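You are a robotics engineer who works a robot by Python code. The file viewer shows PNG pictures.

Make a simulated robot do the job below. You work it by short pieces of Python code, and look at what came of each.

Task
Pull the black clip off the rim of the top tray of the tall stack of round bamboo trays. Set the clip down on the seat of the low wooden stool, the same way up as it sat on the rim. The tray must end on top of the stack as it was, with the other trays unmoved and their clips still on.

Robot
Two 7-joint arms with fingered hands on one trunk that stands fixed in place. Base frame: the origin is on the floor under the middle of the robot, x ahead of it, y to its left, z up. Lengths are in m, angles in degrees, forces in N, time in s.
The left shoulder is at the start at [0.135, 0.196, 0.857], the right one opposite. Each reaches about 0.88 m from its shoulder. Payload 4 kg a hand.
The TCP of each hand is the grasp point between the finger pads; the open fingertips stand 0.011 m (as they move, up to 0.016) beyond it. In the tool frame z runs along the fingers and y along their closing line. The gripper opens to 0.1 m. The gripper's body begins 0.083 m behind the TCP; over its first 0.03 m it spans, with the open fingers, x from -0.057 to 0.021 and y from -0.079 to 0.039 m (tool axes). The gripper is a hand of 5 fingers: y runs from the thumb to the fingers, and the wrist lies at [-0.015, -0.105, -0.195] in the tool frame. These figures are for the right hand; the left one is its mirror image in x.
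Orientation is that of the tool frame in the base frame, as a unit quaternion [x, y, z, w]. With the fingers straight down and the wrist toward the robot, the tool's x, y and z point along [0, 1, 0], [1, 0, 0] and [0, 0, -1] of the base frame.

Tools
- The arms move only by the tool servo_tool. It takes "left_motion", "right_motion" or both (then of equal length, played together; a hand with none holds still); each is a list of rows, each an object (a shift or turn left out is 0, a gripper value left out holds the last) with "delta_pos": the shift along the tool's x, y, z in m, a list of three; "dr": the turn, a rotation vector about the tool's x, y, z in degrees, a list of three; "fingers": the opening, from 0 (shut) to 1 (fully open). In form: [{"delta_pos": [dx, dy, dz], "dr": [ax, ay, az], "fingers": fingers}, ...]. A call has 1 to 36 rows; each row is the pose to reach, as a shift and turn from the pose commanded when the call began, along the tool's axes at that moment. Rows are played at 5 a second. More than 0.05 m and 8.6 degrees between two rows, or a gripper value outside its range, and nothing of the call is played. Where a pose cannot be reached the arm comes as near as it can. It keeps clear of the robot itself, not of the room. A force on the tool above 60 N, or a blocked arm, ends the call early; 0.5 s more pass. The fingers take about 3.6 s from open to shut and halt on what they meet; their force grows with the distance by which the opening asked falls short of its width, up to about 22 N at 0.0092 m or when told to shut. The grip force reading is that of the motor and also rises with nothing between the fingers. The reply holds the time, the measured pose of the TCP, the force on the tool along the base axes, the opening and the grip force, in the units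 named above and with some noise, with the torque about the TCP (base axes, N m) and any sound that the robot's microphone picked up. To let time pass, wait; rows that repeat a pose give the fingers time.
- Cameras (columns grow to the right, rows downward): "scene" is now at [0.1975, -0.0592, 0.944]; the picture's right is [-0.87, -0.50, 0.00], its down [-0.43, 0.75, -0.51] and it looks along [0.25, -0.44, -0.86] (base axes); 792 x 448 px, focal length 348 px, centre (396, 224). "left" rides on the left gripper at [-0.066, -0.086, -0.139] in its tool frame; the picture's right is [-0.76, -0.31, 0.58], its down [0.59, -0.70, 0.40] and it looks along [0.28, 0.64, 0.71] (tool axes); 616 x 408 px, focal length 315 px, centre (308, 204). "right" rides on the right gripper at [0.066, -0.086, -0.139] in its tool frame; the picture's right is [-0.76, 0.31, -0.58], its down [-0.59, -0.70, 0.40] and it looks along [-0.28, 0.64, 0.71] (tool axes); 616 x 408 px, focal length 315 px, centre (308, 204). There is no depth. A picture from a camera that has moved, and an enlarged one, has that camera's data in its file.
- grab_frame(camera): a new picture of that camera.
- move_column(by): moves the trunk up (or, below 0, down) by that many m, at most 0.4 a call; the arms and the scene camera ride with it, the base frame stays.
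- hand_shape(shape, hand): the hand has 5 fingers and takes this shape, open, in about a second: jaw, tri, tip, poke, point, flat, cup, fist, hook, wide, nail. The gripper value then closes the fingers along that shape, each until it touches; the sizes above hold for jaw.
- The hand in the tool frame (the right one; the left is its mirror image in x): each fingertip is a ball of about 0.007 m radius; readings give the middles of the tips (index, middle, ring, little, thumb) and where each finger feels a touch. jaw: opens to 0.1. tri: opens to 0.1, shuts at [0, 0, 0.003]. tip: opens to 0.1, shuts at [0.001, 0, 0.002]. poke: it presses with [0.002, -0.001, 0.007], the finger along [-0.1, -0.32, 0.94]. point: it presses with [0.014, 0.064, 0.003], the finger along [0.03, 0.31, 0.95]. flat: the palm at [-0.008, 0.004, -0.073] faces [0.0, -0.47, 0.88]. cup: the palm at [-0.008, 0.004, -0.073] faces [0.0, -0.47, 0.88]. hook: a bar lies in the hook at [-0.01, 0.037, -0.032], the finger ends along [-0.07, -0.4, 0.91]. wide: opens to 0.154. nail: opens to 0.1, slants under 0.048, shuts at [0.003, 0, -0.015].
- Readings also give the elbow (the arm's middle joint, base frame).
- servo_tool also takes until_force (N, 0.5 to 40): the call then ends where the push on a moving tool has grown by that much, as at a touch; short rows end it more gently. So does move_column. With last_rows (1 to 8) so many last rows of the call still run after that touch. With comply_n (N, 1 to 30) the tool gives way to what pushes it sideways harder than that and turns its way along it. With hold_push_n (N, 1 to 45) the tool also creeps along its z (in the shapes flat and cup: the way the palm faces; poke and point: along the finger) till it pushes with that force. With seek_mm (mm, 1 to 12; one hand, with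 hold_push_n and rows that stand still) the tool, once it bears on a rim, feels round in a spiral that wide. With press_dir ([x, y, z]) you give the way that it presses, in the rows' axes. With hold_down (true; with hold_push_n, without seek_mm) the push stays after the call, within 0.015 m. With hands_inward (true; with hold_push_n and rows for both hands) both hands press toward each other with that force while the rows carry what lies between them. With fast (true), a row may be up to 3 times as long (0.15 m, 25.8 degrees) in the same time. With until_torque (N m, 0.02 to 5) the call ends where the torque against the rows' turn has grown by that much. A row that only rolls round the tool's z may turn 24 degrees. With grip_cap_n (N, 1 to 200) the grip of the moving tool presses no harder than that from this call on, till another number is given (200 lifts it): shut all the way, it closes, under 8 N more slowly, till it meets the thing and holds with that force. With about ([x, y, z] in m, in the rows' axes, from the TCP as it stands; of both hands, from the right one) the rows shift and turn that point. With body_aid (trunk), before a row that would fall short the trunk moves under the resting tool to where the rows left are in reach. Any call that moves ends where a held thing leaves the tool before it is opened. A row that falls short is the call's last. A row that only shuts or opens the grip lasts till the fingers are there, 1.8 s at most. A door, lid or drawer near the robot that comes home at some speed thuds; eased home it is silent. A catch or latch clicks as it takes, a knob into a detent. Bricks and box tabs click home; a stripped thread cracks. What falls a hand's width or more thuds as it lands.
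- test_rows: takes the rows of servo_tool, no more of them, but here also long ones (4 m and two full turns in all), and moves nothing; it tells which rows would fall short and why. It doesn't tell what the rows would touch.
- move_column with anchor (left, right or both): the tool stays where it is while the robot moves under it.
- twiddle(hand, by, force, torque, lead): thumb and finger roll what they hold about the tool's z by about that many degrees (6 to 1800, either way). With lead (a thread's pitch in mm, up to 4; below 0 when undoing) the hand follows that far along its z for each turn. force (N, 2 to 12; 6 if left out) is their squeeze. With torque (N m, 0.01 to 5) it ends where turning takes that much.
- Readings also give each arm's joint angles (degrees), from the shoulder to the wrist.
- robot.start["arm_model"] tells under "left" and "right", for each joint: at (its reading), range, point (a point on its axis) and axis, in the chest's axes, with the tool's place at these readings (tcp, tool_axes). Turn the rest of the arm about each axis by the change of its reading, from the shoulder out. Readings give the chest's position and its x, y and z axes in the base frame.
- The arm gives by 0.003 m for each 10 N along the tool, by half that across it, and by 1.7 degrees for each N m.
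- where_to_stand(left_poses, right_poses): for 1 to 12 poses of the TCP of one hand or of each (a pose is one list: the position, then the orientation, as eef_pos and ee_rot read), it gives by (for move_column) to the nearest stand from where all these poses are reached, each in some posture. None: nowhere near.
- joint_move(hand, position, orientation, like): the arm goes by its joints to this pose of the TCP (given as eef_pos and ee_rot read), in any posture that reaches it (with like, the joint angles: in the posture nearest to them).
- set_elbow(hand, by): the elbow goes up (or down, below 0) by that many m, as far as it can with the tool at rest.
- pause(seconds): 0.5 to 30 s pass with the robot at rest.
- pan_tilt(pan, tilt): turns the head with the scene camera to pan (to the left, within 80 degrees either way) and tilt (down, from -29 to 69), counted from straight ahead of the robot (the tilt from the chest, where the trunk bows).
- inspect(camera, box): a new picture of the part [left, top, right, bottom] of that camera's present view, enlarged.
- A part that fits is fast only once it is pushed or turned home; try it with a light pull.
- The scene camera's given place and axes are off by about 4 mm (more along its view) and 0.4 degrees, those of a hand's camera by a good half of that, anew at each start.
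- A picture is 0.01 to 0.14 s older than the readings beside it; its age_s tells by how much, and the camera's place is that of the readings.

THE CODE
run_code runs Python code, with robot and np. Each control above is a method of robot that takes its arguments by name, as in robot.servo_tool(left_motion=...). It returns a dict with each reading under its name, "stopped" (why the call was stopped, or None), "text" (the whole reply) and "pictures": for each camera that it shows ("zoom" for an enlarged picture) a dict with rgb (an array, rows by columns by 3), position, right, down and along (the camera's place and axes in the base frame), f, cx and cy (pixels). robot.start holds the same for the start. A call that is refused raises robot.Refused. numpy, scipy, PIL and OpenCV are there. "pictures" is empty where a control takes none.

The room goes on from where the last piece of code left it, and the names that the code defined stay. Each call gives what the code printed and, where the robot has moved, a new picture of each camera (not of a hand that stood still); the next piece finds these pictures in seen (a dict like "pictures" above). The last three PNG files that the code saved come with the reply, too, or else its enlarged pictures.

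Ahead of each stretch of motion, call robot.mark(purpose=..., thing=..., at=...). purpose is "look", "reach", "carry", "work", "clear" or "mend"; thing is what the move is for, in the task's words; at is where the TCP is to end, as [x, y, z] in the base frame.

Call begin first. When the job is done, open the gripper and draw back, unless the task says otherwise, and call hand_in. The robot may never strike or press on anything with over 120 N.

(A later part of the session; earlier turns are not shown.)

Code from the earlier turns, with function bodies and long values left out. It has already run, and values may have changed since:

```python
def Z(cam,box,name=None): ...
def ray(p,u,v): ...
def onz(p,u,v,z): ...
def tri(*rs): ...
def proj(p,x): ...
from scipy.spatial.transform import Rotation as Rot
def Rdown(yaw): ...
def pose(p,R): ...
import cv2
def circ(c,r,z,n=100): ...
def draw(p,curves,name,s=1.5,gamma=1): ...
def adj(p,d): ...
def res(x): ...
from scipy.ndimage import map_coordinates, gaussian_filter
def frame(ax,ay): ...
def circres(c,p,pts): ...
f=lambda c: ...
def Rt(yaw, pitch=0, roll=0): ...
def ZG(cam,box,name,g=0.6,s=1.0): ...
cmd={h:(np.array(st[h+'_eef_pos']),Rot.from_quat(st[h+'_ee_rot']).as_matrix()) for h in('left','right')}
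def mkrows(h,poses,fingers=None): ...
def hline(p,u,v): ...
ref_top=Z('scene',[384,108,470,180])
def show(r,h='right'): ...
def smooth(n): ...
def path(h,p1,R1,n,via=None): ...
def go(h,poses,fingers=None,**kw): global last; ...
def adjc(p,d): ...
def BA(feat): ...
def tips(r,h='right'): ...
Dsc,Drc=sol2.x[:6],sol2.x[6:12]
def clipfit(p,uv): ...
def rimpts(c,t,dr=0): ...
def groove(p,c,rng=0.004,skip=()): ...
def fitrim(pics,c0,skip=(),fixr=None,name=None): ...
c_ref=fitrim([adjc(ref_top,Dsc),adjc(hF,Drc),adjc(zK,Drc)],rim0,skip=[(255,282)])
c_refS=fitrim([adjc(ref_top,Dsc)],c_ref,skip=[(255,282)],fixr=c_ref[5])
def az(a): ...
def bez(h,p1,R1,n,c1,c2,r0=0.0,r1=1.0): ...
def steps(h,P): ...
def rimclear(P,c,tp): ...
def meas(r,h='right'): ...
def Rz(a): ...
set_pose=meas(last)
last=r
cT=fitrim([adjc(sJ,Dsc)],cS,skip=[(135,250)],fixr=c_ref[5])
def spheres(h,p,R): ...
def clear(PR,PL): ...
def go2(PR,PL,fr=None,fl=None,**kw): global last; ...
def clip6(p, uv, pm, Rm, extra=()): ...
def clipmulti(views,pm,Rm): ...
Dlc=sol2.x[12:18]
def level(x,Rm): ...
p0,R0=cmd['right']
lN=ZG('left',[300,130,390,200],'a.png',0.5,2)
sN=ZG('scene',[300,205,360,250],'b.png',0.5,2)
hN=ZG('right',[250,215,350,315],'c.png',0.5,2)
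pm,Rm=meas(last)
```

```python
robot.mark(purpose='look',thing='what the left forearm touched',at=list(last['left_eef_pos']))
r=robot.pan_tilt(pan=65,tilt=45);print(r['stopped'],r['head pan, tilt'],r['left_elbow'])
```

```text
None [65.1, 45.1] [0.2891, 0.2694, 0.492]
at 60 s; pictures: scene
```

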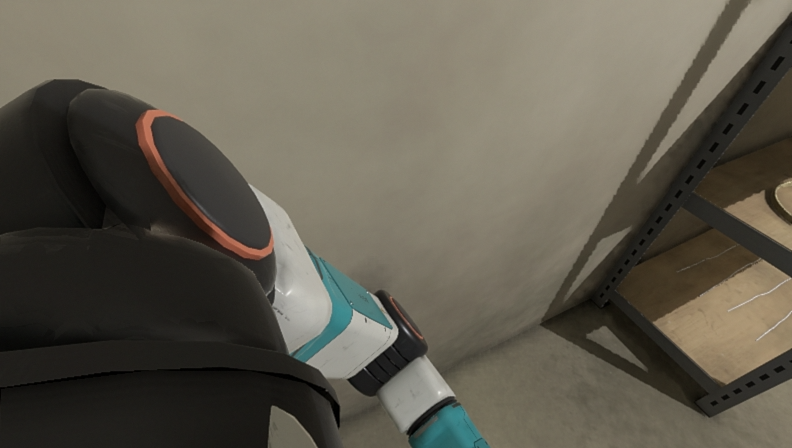

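```python
sw=adjc(seen['scene'],Dsc)
print('wall foot',onz(sw,541,323,0),onz(sw,452,365,0),onz(sw,590,300,0))
AM=robot.start['arm_model']
def fk(h,q,r):
    m=AM[h];pts=[np.array(p) for p in m['point']];ax=[np.array(a) for a in m['axis']];tcp=np.array(m['tcp']);TA=np.array(m['tool_axes']).T
    for i in range(7):
        R=Rot.from_rotvec(ax[i]/np.linalg.norm(ax[i])*np.radians(q[i]-m['at'][i])).as_matrix()
        for j in range(i+1,7): pts[j]=pts[i]+R@(pts[j]-pts[i]);ax[j]=R@ax[j]
        tcp=pts[i]+R@(tcp-pts[i]);TA=R@TA
    C=np.array(r['chest axes']).T;o=np.array(r['chest position'])
    return o+C@tcp,C@TA,[o+C@p for p in pts]
q0=np.array(r['left_joint angles']);q1=np.array([11.3,5.3,-53.7,124.0,-38.4,-84.4,46.0])
for s in np.linspace(0,1,6):
    p,R,J=fk('left',q0+(q1-q0)*s,r);print(p,'elbow',J[3],clear([meas(r)],[(p,R)]))
```

```text
wall foot [0.8164 0.3456 0.    ] [0.5223 0.3504 0.    ] [1.0029 0.3422 0.    ]
[ 0.4235 -0.1648  0.2874] elbow [0.2894 0.2703 0.4908] [94]
[ 0.4128 -0.1696  0.3098] elbow [0.2499 0.2566 0.4739] [94]
[ 0.4075 -0.1597  0.3287] elbow [0.208  0.2431 0.4627] [107]
[ 0.4035 -0.1351  0.3417] elbow [0.1647 0.2299 0.4574] [135]
[ 0.3955 -0.097   0.3481] elbow [0.1208 0.217  0.4582] [176]
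[ 0.3786 -0.0481  0.349 ] elbow [0.0771 0.2044 0.4651] [223]
at 60 s; pictures: none, as the robot has not moved
```

```python
robot.mark(purpose='clear',thing='left hand away from the tray',at=[0.378,-0.05,0.347])
r=robot.joint_move(hand='left',position=[0.378,-0.05,0.347],orientation=[0.7071,0.7071,0,0],like=q1.tolist());show(r,'left');print(r['left_elbow'])
cmd['left']=(np.array([0.378,-0.05,0.347]),Rt(0))
robot.mark(purpose='reach',thing='rim of the top tray',at=set_pose[0].tolist())
r=robot.pan_tilt(pan=-60.1,tilt=59.3);last=r
sJ2=Z('scene',[320,215,445,320])
cT2=fitrim([adjc(sJ2,Dsc)],cT,skip=[(280,320)],fixr=c_ref[5]);print(cT)
```

```text
stopped None t 61.5
  eef_pos [0.3786, -0.0494, 0.3475]
  ee_rot [0.707, 0.707, -0.001, 0.002]
  ft_force [0.6, 0.1, 1.1]
  moment [0.0, -0.01, 0.0]
  width 0.0003
  grip_force 0.0
  fingertips [[-0.0032, 0.0023, 0.0], [0.0094, -0.0114, -0.0313], [0.0237, -0.0172, -0.041], [0.0351, -0.0157, -0.0484], [-0.0068, -0.0028, -0.0392]]
  joint angles [13.1, 6.9, -55.2, 124.0, -36.9, -85.3, 48.4]
 * stops so far 1
[0.0856, 0.2142, 0.4628]
rim [ 0.3962 -0.3056  0.2024] tilt [-0.1046 -0.1816] r 0.0909 n [79] med 0.3862601495574369
[ 0.397  -0.3045  0.2037  0.0028 -0.0016  0.0909]
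at 64 s; pictures: scene, left, 179_zoom.png
```

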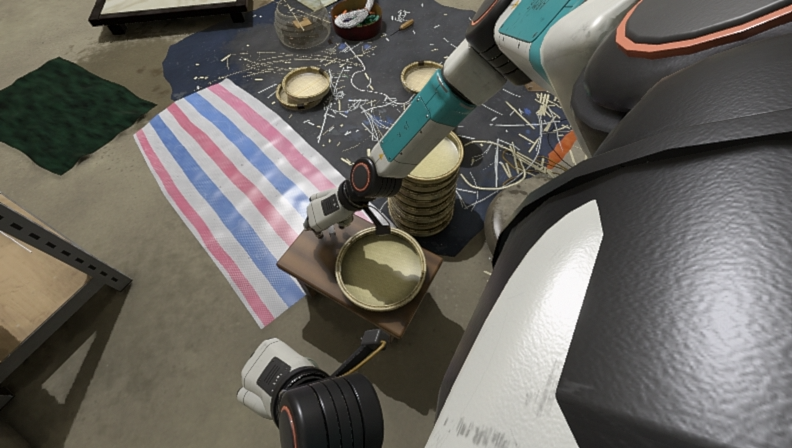

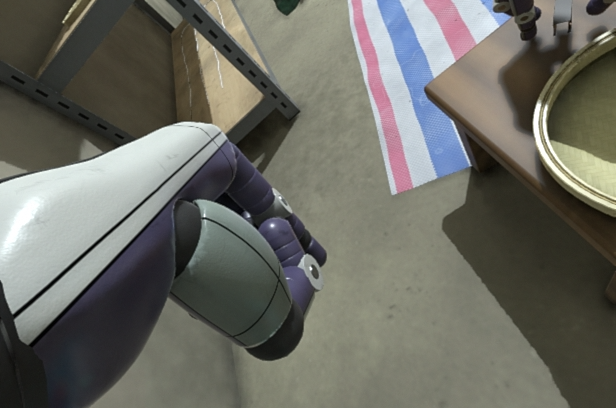

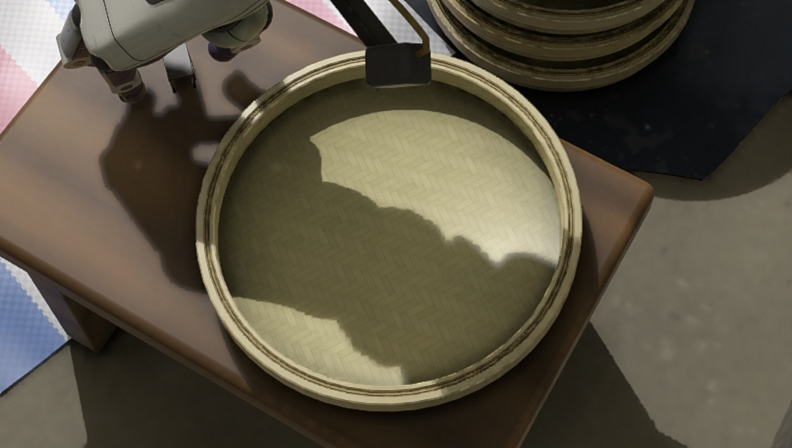

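```python
cmd['right']=meas(last)
p0,R0=cmd['right']
ga=146.0
prim=cT[:3]+0.0908*az(ga)+[0,0,-0.003];Rrim=Rt(ga-180+2.6,6)
P=[(p0+[0,0,d],R0) for d in (0.004,0.011,0.02)]
sv=cmd['right'];cmd['right']=P[-1]
P+=bez('right',prim+[0,0,0.012],Rrim,20,p0+[0,0,0.085],prim+[0,0,0.085],0.05,0.88);cmd['right']=sv
P+=[(prim+[0,0,d],Rrim) for d in (0.006,0.002,0)]
print(steps('right',P),rimclear(P,cT,last['right_fingertips']),clear(P,[cmd['left']]*len(P)),sep='\n')
back=[(prim+[0,0,0.06],Rrim),([0.373,-0.642,0.27],Rt(1.3,6)),([0.373,-0.642,0.232],Rt(1.3,6))]
t=robot.test_rows(right_motion=mkrows('right',P+back));print(t['text'])
if 'every row' in t['text']:
    r=go('right',P,np.r_[[0.34]*6,[0.3]*(len(P)-6)]);print(r['right_elbow'])
    sJ3=Z('scene',[300,205,445,320]);hG7=Z('right',[150,40,450,320])
    cS=fitrim([adjc(sJ3,Dsc)],cT,skip=[(135,220)],fixr=c_ref[5])
    cH=fitrim([adjc(hG7,Drc)],cT,skip=[(155,305)],fixr=c_ref[5])
    pm,Rm=meas(last)
    for c in (cS,cH): print((rimpts(c,np.radians([140,146,152]))-pm)@Rm)
```

```text
(np.float64(0.019575570661614323), np.float64(4.750189649503681))
[31, 31, 32, 34, 33, 32, 33, 36, 41, 46, 48, 50, 54, 59, 63, 50, 40, 33, 26, 20, 15, 12, 11, 10, 10, 10]
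[219, 215, 210, 205, 193, 180, 166, 150, 134, 118, 102, 87, 74, 63, 55, 51, 49, 48, 47, 47, 50, 55, 60, 64, 67, 68]
every row is in reach
right fingertips at the last pose, as now bent (base frame): [[0.399, -0.633, 0.231], [0.397, -0.651, 0.232], [0.352, -0.667, 0.271], [0.352, -0.676, 0.28], [0.348, -0.643, 0.227]]
stopped None t 69.4
  eef_pos [0.3213, -0.2541, 0.2015]
  ee_rot [0.871, 0.488, 0.025, 0.047]
  ft_force [0.6, -0.4, -0.6]
  moment [0.02, -0.01, 0.02]
  width 0.0309
  grip_force 0.1
  fingertips [[0.0088, 0.023, 0.0047], [-0.0092, 0.0222, 0.0046], [-0.0235, -0.0166, -0.0399], [-0.0327, -0.0162, -0.0486], [-0.0004, -0.023, 0.0034]]
  joint angles [48.7, 52.4, -107.9, 112.0, -24.7, -87.6, 138.4]
 * right joints allow a turn about the tool's z of [160.0, -330.0]
 * stops so far 1
[0.2286, -0.4472, 0.5835]
rim [ 0.3962 -0.3053  0.2032] tilt [0.0089 0.0227] r 0.0909 n [68] med 0.020985252351082728
rim [ 0.398  -0.3037  0.2019] tilt [0.0311 0.2236] r 0.0909 n [52] med 0.021585662362691396
[[ 0.0089  0.0009 -0.0016]
 [-0.0006  0.     -0.0017]
 [-0.0101  0.0001 -0.0017]]
[[ 0.0112  0.0015 -0.0006]
 [ 0.0018  0.0006 -0.0007]
 [-0.0078  0.0006 -0.0007]]
at 69 s; pictures: scene, right, 183_zoom.png, 184_zoom.png
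```

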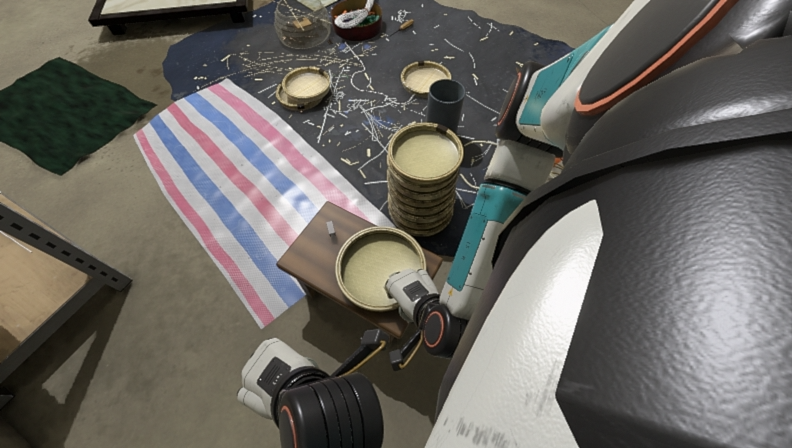

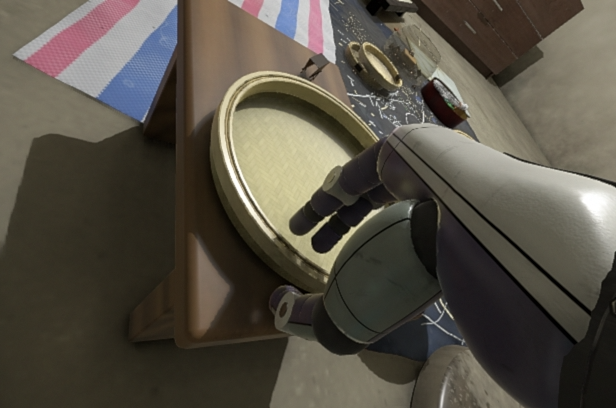

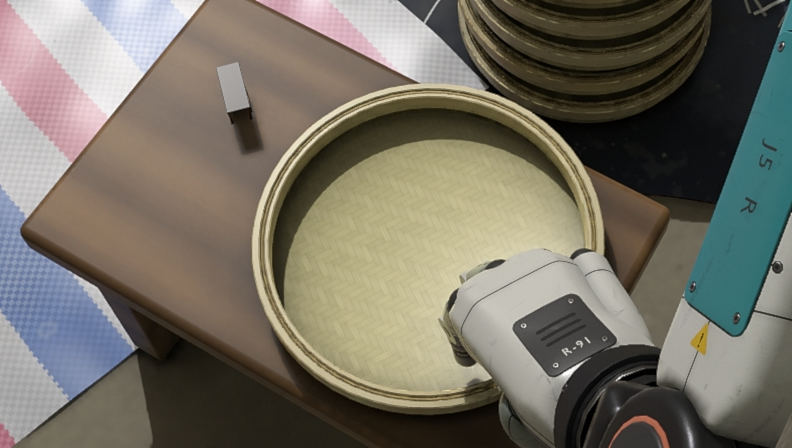

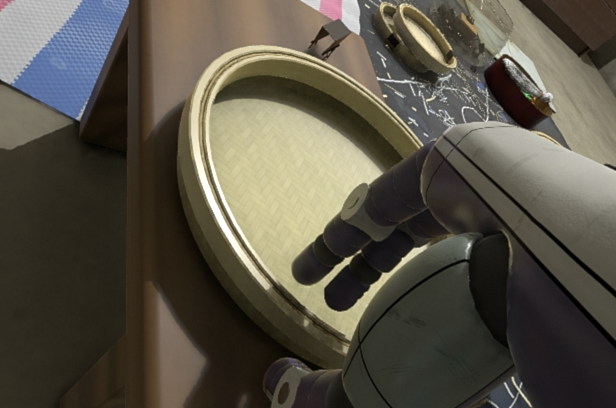

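```python
p0,R0=cmd['right'];pg2=p0+[0,0,-0.003]
robot.mark(purpose='work',thing='grip the rim of the top tray',at=pg2.tolist())
r=go('right',[(pg2,R0),(pg2,R0)],[0.22,0.0],grip_cap_n=18)
if not r['stopped'] and r['right_grip_force']>8 and sum(t is not None for t in r.get('right_touch',[]))>=3:
    hG8=Z('right',[150,40,450,320]);cH=fitrim([adjc(hG8,Drc)],cT,skip=[(135,305)],fixr=c_ref[5])
    robot.mark(purpose='carry',thing='top tray back onto the stack',at=[0.373,-0.642,0.236])
    r=go('right',[(pg2+[0,0,d],R0) for d in (0.002,0.005,0.010,0.016,0.023,0.030,0.036,0.04)])
    sJ4=Z('scene',[300,205,445,320]);hG9=Z('right',[150,40,450,320])
    cS=fitrim([adjc(sJ4,Dsc)],cT+[0,0,.039,0,0,0],skip=[(130,220)],fixr=c_ref[5])
    cH=fitrim([adjc(hG9,Drc)],cT+[0,0,.039,0,0,0],skip=[(135,305)],fixr=c_ref[5])
```

```text
stopped None t 71.2
  eef_pos [0.3216, -0.2541, 0.1982]
  ee_rot [0.871, 0.488, 0.025, 0.047]
  ft_force [-0.6, -0.1, 0.0]
  moment [-0.02, 0.01, -0.06]
  width 0.0077
  grip_force 17.8
  fingertips [[0.0072, 0.0123, 0.0026], [-0.0059, 0.0083, 0.0037], [-0.0231, -0.0184, -0.0457], [-0.031, -0.0166, -0.0553], [0.0014, -0.0086, 0.0019]]
  joint angles [48.5, 52.1, -107.8, 111.4, -24.7, -87.3, 138.5]
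 * right_touch [[0.01, 0.0061, 0.0016], [-0.0071, 0.0037, 0.0033], None, None, [-0.0003, -0.0056, 0.0011]]
 * right joints allow a turn about the tool's z of [170.0, -330.0]
 * stops so far 1
rim [ 0.3925 -0.3101  0.2021] tilt [0.3049 0.6472] r 0.0909 n [45] med 0.0501425770443336
stopped None t 73.2
  eef_pos [0.3216, -0.2553, 0.2377]
  ee_rot [0.871, 0.489, 0.026, 0.046]
  ft_force [0.0, -0.6, 0.2]
  moment [0.01, 0.03, 0.02]
  width 0.0076
  grip_force 17.9
  fingertips [[0.0088, 0.011, 0.0024], [-0.0107, 0.0076, 0.0038], [-0.0233, -0.0187, -0.0543], [-0.0319, -0.0176, -0.0611], [0.0002, -0.0101, 0.0026]]
  joint angles [50.2, 56.3, -108.1, 120.3, -24.6, -91.0, 135.7]
 * right_touch [[0.0095, 0.0069, 0.002], [-0.0112, 0.0044, 0.0039], None, None, [-0.002, -0.0055, 0.0021]]
 * right joints allow a turn about the tool's z of [80.0, -330.0]
 * stops so far 1
rim [ 0.3919 -0.3102  0.2419] tilt [0.6283 2.2791] r 0.0909 n [67] med 0.01628105333092139
rim [ 0.3754 -0.3008  0.2579] tilt [-0.5713  5.4928] r 0.0909 n [37] med 0.3912845959306338
at 73 s; pictures: scene, right, 187_zoom.png, 189_zoom.png, 190_zoom.png
```

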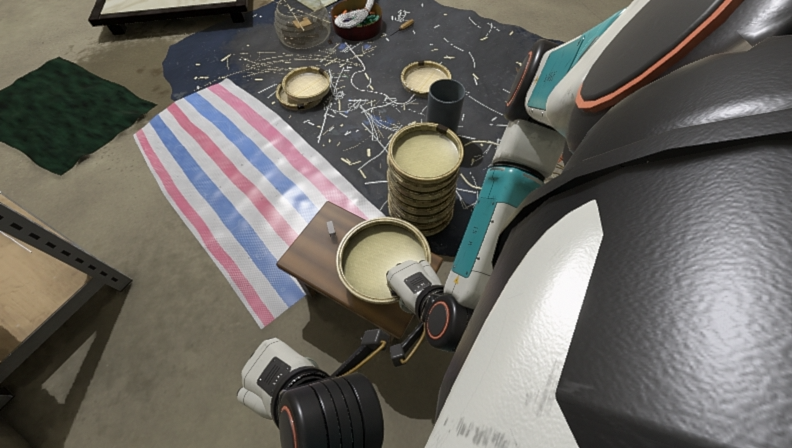

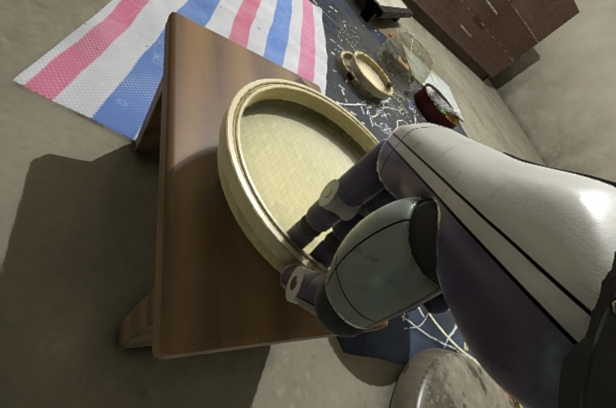

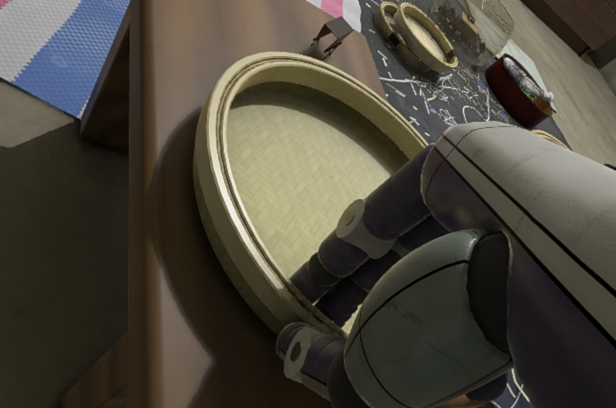

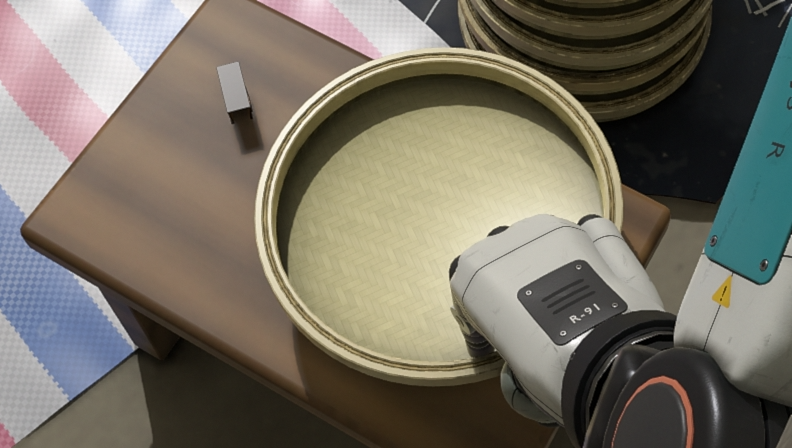

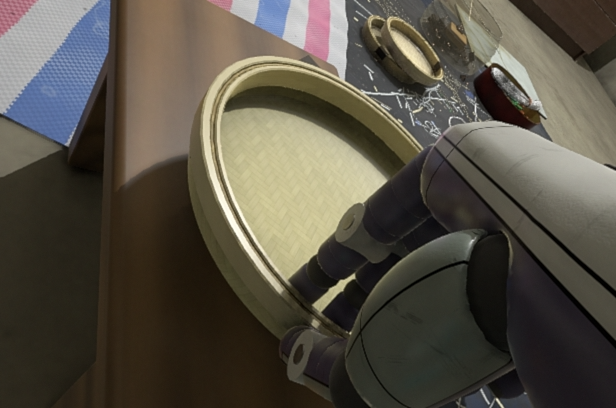

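```python
cH=fitrim([adjc(hG9,Drc)],cS,skip=[(130,305)],fixr=c_ref[5])
def rect(p,c,ang=0,depth=0.0255,n=241,half=0.06):
    R=frame(c[3],c[4])@Rz(ang);g=np.linspace(-half,half,n);X,Y=np.meshgrid(g,g)
    W=c[:3]+np.stack([X,Y,np.full_like(X,-depth)],-1)@R.T
    uv=proj(p,W.reshape(-1,3));im=np.log(p['rgb'].astype(float).mean(2)+5)
    v=map_coordinates(im,[uv[:,1]-.5,uv[:,0]-.5],order=1).reshape(n,n)
    return np.clip(gaussian_filter(v,1)-gaussian_filter(v,8),-.03,.03).astype(np.float32)
refT=rect(adjc(ref_top,Dsc),c_refS)[45:-65,55:-55]
def heading(p,c,rng):
    out=[]
    for a in rng:
        m=cv2.matchTemplate(rect(p,c,a),refT,cv2.TM_CCOEFF_NORMED);out.append((m.max(),a,np.unravel_index(m.argmax(),m.shape)))
    out.sort(key=lambda x:-x[0]);print(out[:3]);return out[0][1]
ang=heading(adjc(sJ4,Dsc),cS,np.arange(-50,-20,0.5))
```

```text
rim [ 0.3926 -0.3098  0.2407] tilt [0.5363 2.1719] r 0.0909 n [45] med 0.0117462502571921
[(np.float32(0.74618596), np.float64(-35.5), (np.int64(47), np.int64(99))), (np.float32(0.72662044), np.float64(-35.0), (np.int64(47), np.int64(99))), (np.float32(0.7253257), np.float64(-36.0), (np.int64(48), np.int64(99)))]
at 73 s; pictures: none, as the robot has not moved
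```

```python
p0,R0=cmd['right']
dR=frame(c_refS[3],c_refS[4])@Rz(-ang)@frame(cS[3],cS[4]).T
Ctar=c_refS[:3]+[0,0,0.018]
ptar=Ctar+dR@(p0-cS[:3]);Rtar=dR@R0
P=bez('right',ptar,Rtar,24,p0+[-0.005,-0.05,0.06],ptar+[0,0.02,0.05],0.08,0.9)
off=R0.T@(cS[:3]-p0)
print(ptar,steps('right',P));print(np.array([p+R@off for p,R in P])[::2])
t=robot.test_rows(right_motion=mkrows('right',P+[(ptar-[0,0,0.024],Rtar)]));print(t['text'])
if 'every row' in t['text']:
    r=go('right',P);print(r['right_elbow'])
    sP=Z('scene',[384,100,480,180]);hP=Z('right',[150,40,450,320])
    cS=fitrim([adjc(sP,Dsc)],c_refS+[0,0,.018,0,0,0],skip=[(165,250)],fixr=c_ref[5])
    cH=fitrim([adjc(hP,Drc)],cS,skip=[(165,340)],fixr=c_ref[5])
    print(c_refS);ang2=heading(adjc(sP,Dsc),cS,np.arange(-10,10,0.5))
```

```text
[ 0.3741 -0.6371  0.2485] (np.float64(0.024824606258014553), np.float64(1.807812033852094))
[[ 0.3916 -0.3159  0.2476]
 [ 0.3941 -0.3314  0.259 ]
 [ 0.3999 -0.3541  0.2696]
 [ 0.4072 -0.3854  0.2785]
 [ 0.4159 -0.4238  0.2852]
 [ 0.4254 -0.4664  0.2892]
 [ 0.4351 -0.51    0.2904]
 [ 0.4442 -0.5508  0.2886]
 [ 0.452  -0.5857  0.2843]
 [ 0.458  -0.6121  0.2778]
 [ 0.462  -0.6286  0.2696]
 [ 0.4637 -0.6393  0.2604]]
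every row is in reach
right fingertips at the last pose, as now bent (base frame): [[0.384, -0.629, 0.224], [0.383, -0.648, 0.223], [0.349, -0.662, 0.278], [0.351, -0.671, 0.285], [0.364, -0.638, 0.222]]
stopped None t 80.8
  eef_pos [0.373, -0.6375, 0.2495]
  ee_rot [0.681, 0.729, 0.045, 0.052]
  ft_force [-0.5, -0.2, -0.4]
  moment [0.02, 0.02, -0.03]
  width 0.005
  grip_force 17.8
  fingertips [[0.0082, 0.0084, 0.0031], [-0.0119, 0.0072, 0.0037], [-0.0233, -0.0187, -0.0543], [-0.0319, -0.0176, -0.0611], [-0.0009, -0.0112, 0.0033]]
  joint angles [-9.0, 59.3, 4.8, 60.9, -28.0, 29.4, 80.5]
 * right_touch [[0.0093, 0.0057, 0.0022], [-0.0125, 0.0039, 0.003], None, None, [-0.0033, -0.006, 0.0032]]
 * right joints allow a turn about the tool's z of [220.0, -50.0]
 * stops so far 1
[0.0759, -0.4907, 0.643]
rim [ 0.4617 -0.6369  0.259 ] tilt [-1.9824 -2.337 ] r 0.0909 n [69] med 0.03194767524572939
rim [ 0.4612 -0.6354  0.2584] tilt [-2.171  -2.0607] r 0.0909 n [46] med 0.05384027590945875
[ 0.4638 -0.6422  0.2377 -0.0243  0.0058  0.0909]
[(np.float32(0.9790373), np.float64(3.0), (np.int64(45), np.int64(55))), (np.float32(0.9746188), np.float64(2.5), (np.int64(45), np.int64(55))), (np.float32(0.94726706), np.float64(3.5), (np.int64(45), np.int64(55)))]
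at 81 s; pictures: scene, right, 194_zoom.png, 195_zoom.png
```

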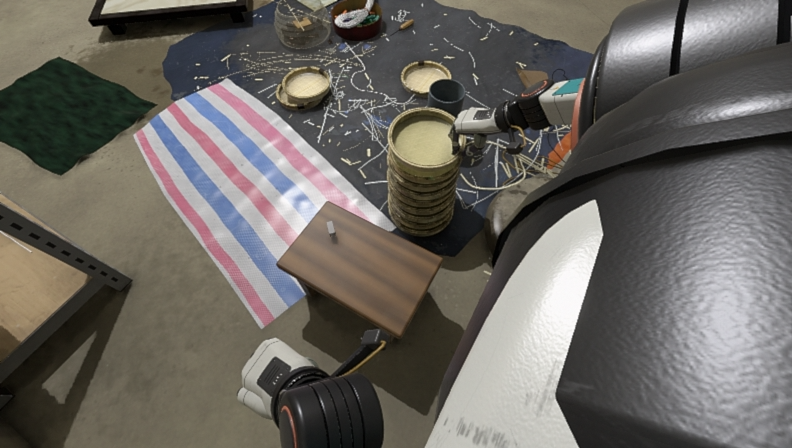

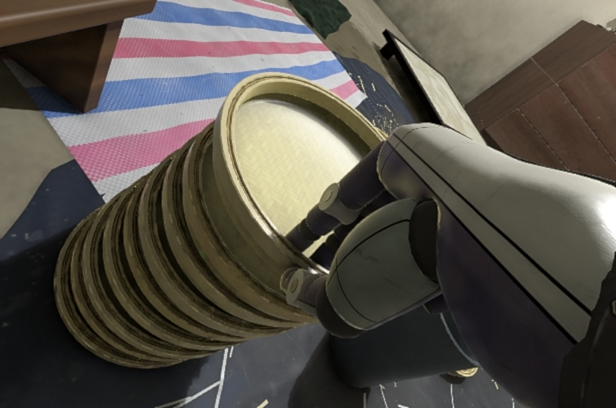

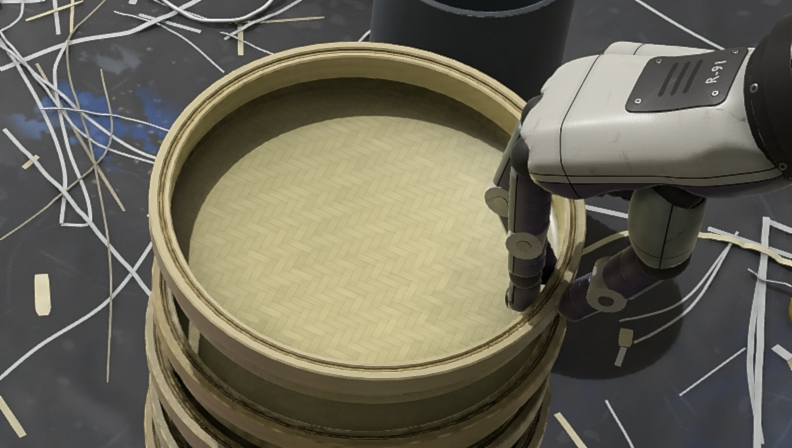

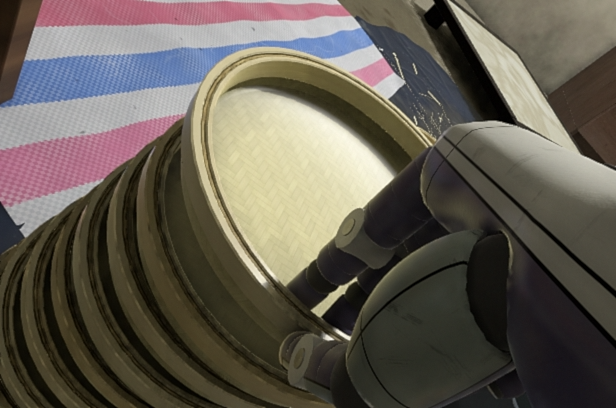

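```python
p0,R0=cmd['right']
dR=frame(c_refS[3],c_refS[4])@Rz(-2.8)@frame(cS[3],cS[4]).T
Ctar=c_refS[:3]+[-0.0004,-0.0002,0.005]
ptar=Ctar+dR@(p0-cS[:3]);Rtar=dR@R0
r=go('right',path('right',ptar,Rtar,5))
sP=Z('scene',[384,108,470,180]);hP=Z('right',[150,40,450,320])
cS=fitrim([adjc(sP,Dsc)],c_refS+[0,0,.005,0,0,0],skip=[(165,250)],fixr=c_ref[5])
cH=fitrim([adjc(hP,Drc)],cS,skip=[(165,340)],fixr=c_ref[5])
print(cS-c_refS);ang2=heading(adjc(sP,Dsc),cS,np.arange(-6,6,0.5))
```

```text
stopped None t 82.2
  eef_pos [0.3744, -0.6391, 0.236]
  ee_rot [0.699, 0.714, 0.033, 0.031]
  ft_force [0.5, -0.8, -0.1]
  moment [0.03, 0.04, 0.03]
  width 0.005
  grip_force 18.0
  fingertips [[0.0082, 0.0084, 0.0031], [-0.0119, 0.0072, 0.0037], [-0.0233, -0.0187, -0.0543], [-0.0319, -0.0176, -0.0611], [-0.0009, -0.0112, 0.0033]]
  joint angles [-5.5, 60.3, -0.5, 59.2, -28.6, 27.2, 84.7]
 * right_touch [[0.0085, 0.0049, 0.0021], [-0.0121, 0.0033, 0.0031], None, None, [-0.0026, -0.0059, 0.0027]]
 * right joints allow a turn about the tool's z of [200.0, -40.0]
 * stops so far 1
rim [ 0.4632 -0.6422  0.241 ] tilt [-1.3191  0.2464] r 0.0909 n [69] med 0.02358446226153021
rim [ 0.4626 -0.6417  0.2418] tilt [-1.4646  0.7111] r 0.0909 n [46] med 0.03667744638197356
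[-0.0006 -0.      0.0033  0.0013 -0.0015 -0.    ]
[(np.float32(0.98482263), np.float64(0.5), (np.int64(45), np.int64(55))), (np.float32(0.9798428), np.float64(0.0), (np.int64(45), np.int64(55))), (np.float32(0.9533594), np.float64(1.0), (np.int64(45), np.int64(55)))]
at 82 s; pictures: scene, right, 198_zoom.png, 199_zoom.png
```

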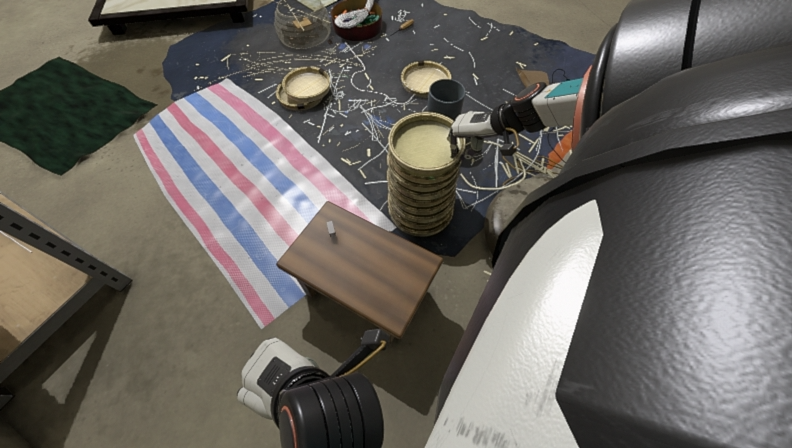

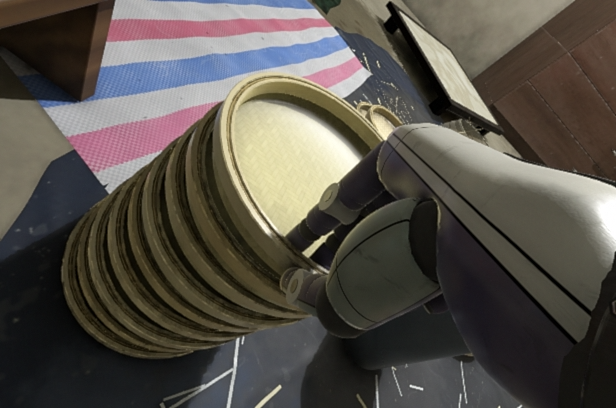

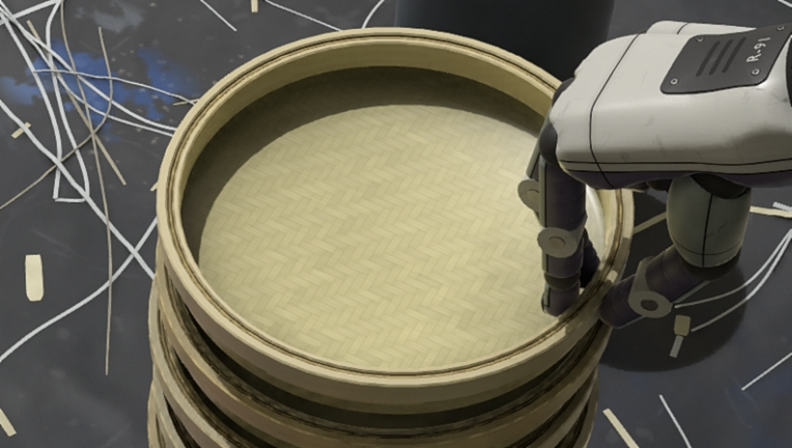

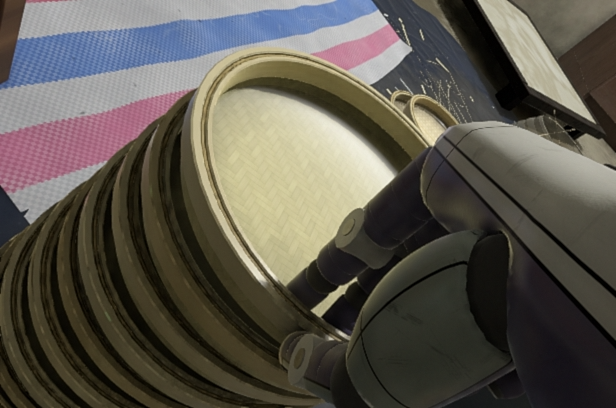

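```python
p0,R0=cmd['right']
r=go('right',[(p0-[0,0,d],R0) for d in (0.0012,0.0024,0.0034,0.0042)],until_force=2)
sP=Z('scene',[384,108,470,180]);hP=Z('right',[150,40,450,320])
cS=fitrim([adjc(sP,Dsc)],c_refS,skip=[(165,250)],fixr=c_ref[5])
cH=fitrim([adjc(hP,Drc)],cS,skip=[(165,340)],fixr=c_ref[5])
print(cS-c_refS)
```

```text
stopped None t 83.3
  eef_pos [0.3754, -0.6393, 0.2328]
  ee_rot [0.698, 0.715, 0.032, 0.032]
  ft_force [-0.4, -0.6, -0.2]
  moment [0.0, 0.02, -0.01]
  width 0.005
  grip_force 17.6
  fingertips [[0.0082, 0.0084, 0.0031], [-0.0119, 0.0072, 0.0037], [-0.0233, -0.0187, -0.0543], [-0.0319, -0.0176, -0.0611], [-0.0009, -0.0112, 0.0033]]
  joint angles [-4.4, 59.9, -1.2, 58.2, -28.9, 27.6, 84.3]
 * right_touch [[0.0087, 0.0055, 0.0025], [-0.0113, 0.0026, 0.0027], None, None, [-0.0031, -0.0056, 0.0026]]
 * right joints allow a turn about the tool's z of [200.0, -40.0]
 * stops so far 1
rim [ 0.4633 -0.6421  0.2379] tilt [-1.4079  0.0706] r 0.0909 n [69] med 0.018563022087797285
rim [ 0.4609 -0.6421  0.2381] tilt [-1.538  0.544] r 0.0909 n [46] med 0.029057389105790324
[-0.0005  0.      0.0002 -0.0003 -0.0046 -0.    ]
at 83 s; pictures: scene, right, 202_zoom.png, 203_zoom.png
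```

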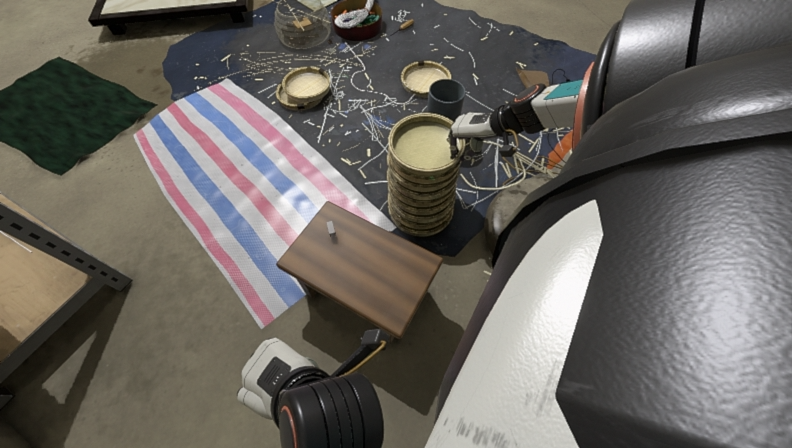

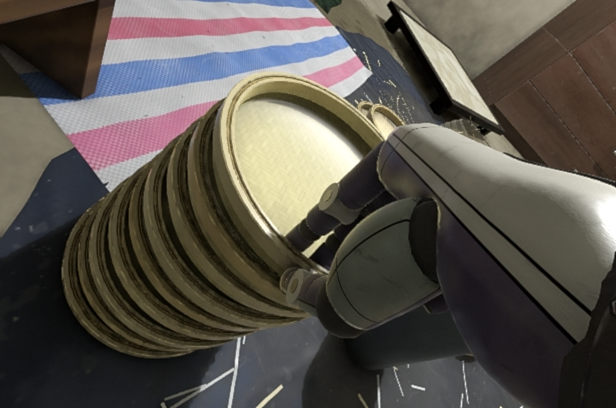

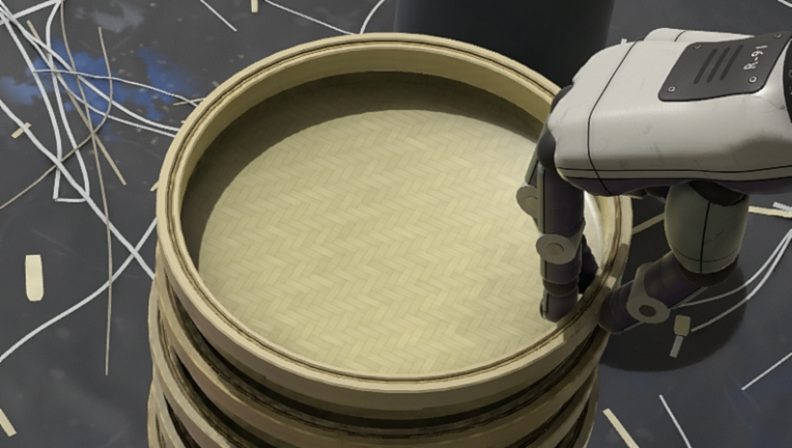

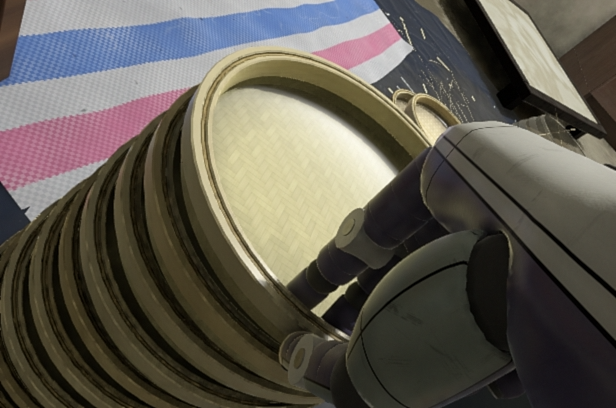

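```python
p0,R0=cmd['right'];pend=np.array([0.29,-0.55,0.38])
robot.mark(purpose='clear',thing='top tray',at=pend.tolist())
r=go('right',[(p0,R0)],0.36)
P=[(p0+[0,0,d],R0) for d in (0.004,0.011,0.021)]
sv=cmd['right'];cmd['right']=P[-1]
P+=bez('right',pend,Rt(0),10,p0+[0,0,0.08],pend+[0.03,-0.035,-0.02]);cmd['right']=sv
t=robot.test_rows(right_motion=mkrows('right',P));print(t['text'])
if 'every row' in t['text'] and r['right_width']>0.028:
    r=go('right',P,np.r_[[0.36]*2,np.linspace(0.42,1,len(P)-2)])
sQ=ZG('scene',[384,108,470,180],'a.png',0.8,1.5)
cS=fitrim([adjc(sQ,Dsc)],c_refS,fixr=c_ref[5]);print(cS-c_refS);_=heading(adjc(sQ,Dsc),cS,np.arange(-6,6,0.5))
sR=ZG('scene',[260,50,490,250],'b.png',0.8,2)
sT=ZG('scene',[310,212,355,245],'c.png',0.7,1)
```

```text
stopped None t 85.2
  eef_pos [0.3758, -0.6392, 0.2324]
  ee_rot [0.698, 0.715, 0.033, 0.032]
  ft_force [0.0, -0.2, -0.3]
  moment [0.0, -0.03, 0.03]
  width 0.0366
  grip_force 0.1
  fingertips [[0.0091, 0.0251, 0.0039], [-0.0085, 0.0245, 0.0041], [-0.0225, -0.0163, -0.0402], [-0.0318, -0.0161, -0.0485], [-0.0001, -0.0255, 0.0029]]
  joint angles [-4.2, 59.8, -1.2, 58.1, -28.9, 27.6, 84.3]
 * left_mean force [-0.08, -0.22, 0.13]
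 * right_mean force [-0.12, 0.0, -0.07]
 * right joints allow a turn about the tool's z of [200.0, -40.0]
 * stops so far 1
every row is in reach
right fingertips at the last pose, as now bent (base frame): [[0.315, -0.541, 0.377], [0.315, -0.559, 0.377], [0.273, -0.573, 0.422], [0.274, -0.583, 0.43], [0.264, -0.55, 0.378]]
stopped None t 88.4
  eef_pos [0.2901, -0.5498, 0.3809]
  ee_rot [0.706, 0.708, 0.001, 0.001]
  ft_force [0.5, 0.7, 0.6]
  moment [0.0, 0.01, 0.01]
  width 0.0998
  grip_force 0.1
  fingertips [[0.0086, 0.0549, 0.0005], [-0.0084, 0.0566, 0.0047], [-0.0225, -0.0163, -0.0402], [-0.0318, -0.0161, -0.0485], [-0.0007, -0.0578, 0.003]]
  joint angles [-66.5, 52.9, 49.0, 109.2, -69.3, 13.7, 134.6]
 * right joints allow a turn about the tool's z of [0.0, -280.0]
 * stops so far 1
rim [ 0.4637 -0.6388  0.2382] tilt [-1.339   0.3358] r 0.0909 n [87] med 0.01861429744697755
[-0.0002  0.0034  0.0005  0.0009  0.0001 -0.    ]
[(np.float32(0.9879539), np.float64(2.5), (np.int64(45), np.int64(55))), (np.float32(0.97514546), np.float64(3.0), (np.int64(45), np.int64(55))), (np.float32(0.96396226), np.float64(2.0), (np.int64(45), np.int64(55)))]
at 88 s; pictures: scene, right, a.png, b.png, c.png
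```

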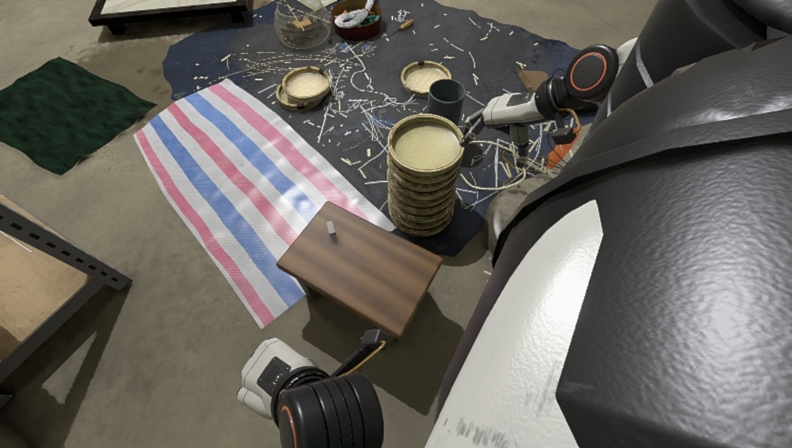

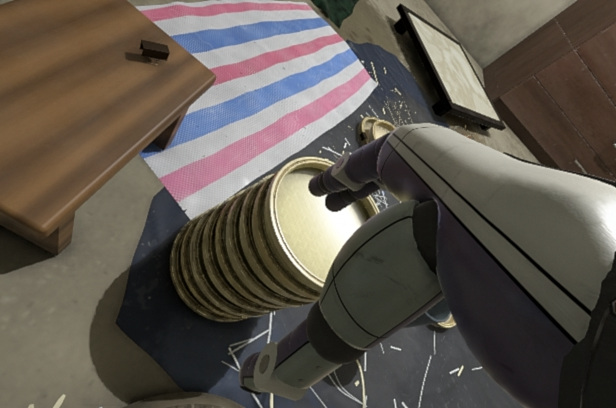

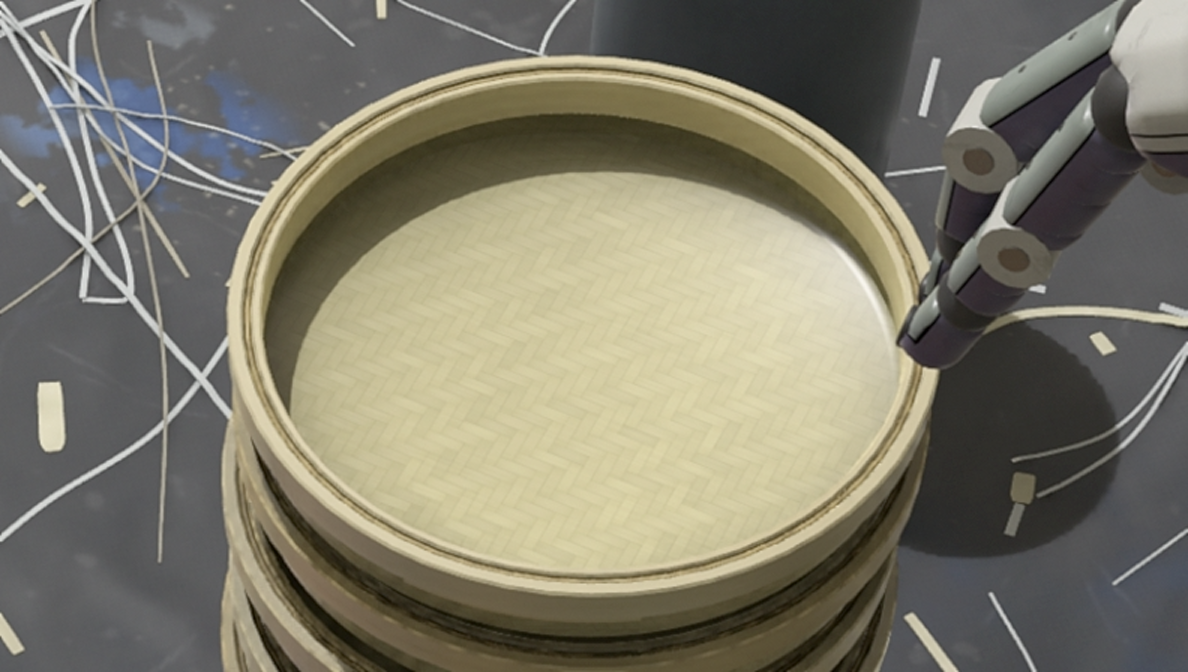

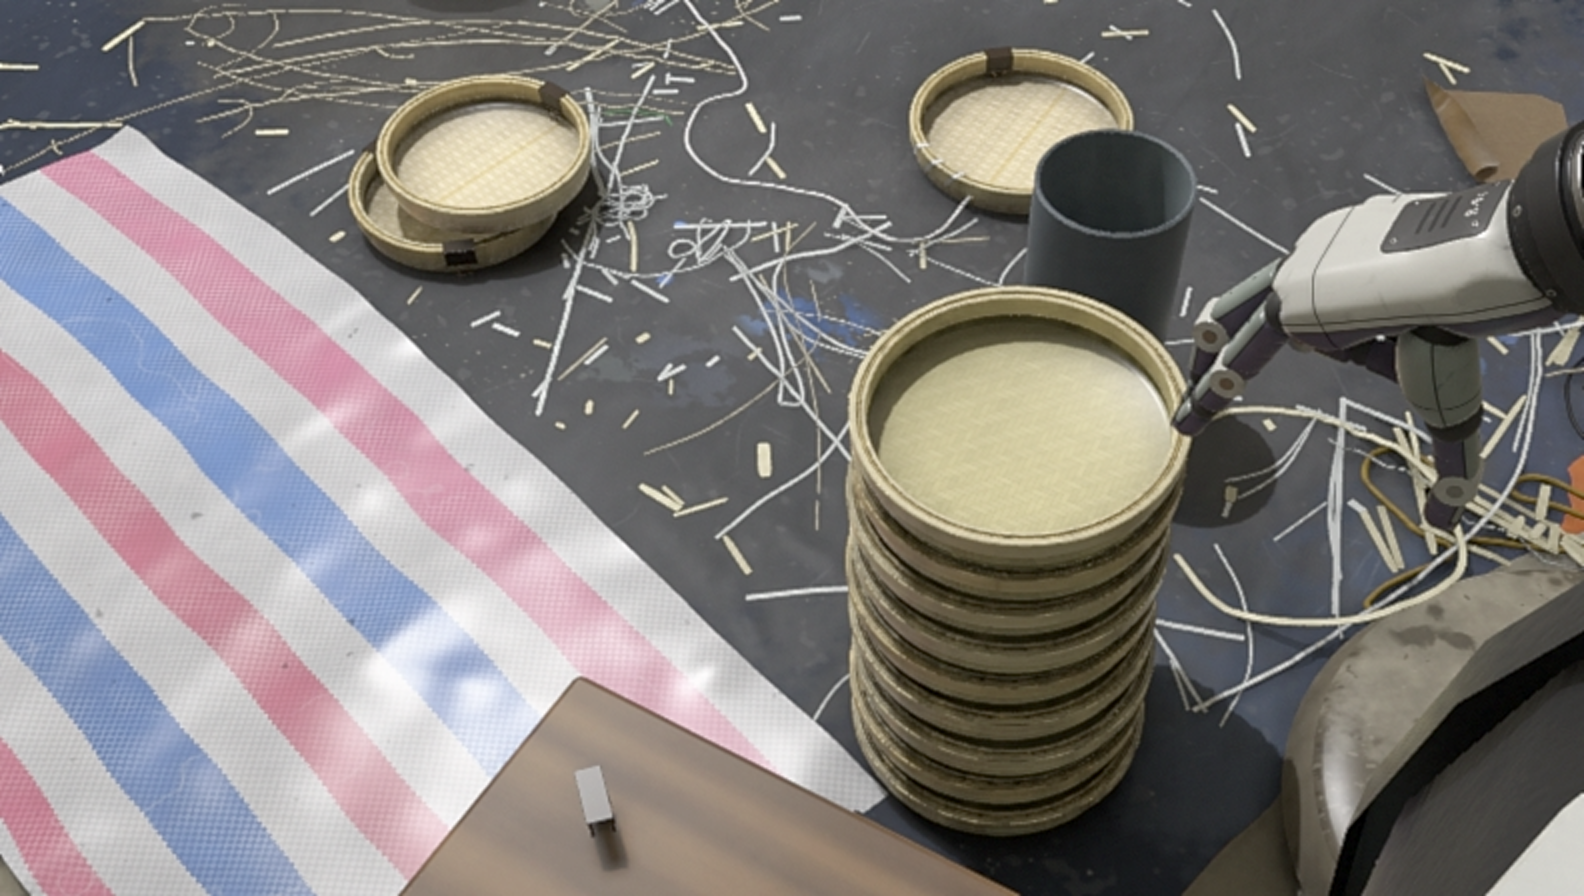

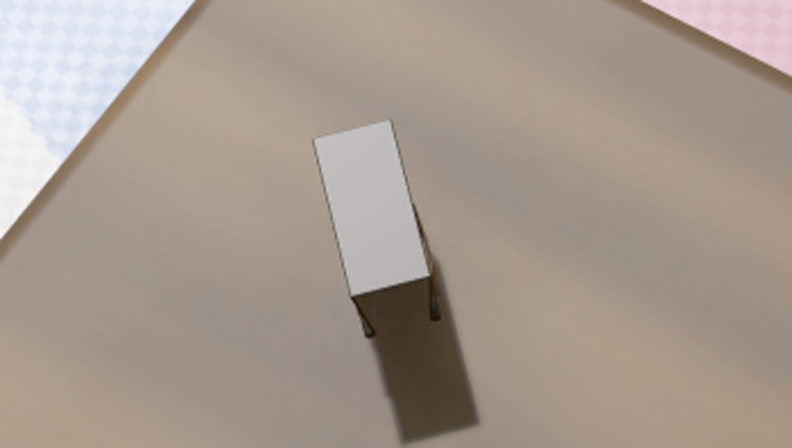

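Request:
hand_in()

```text
Handed in.
```

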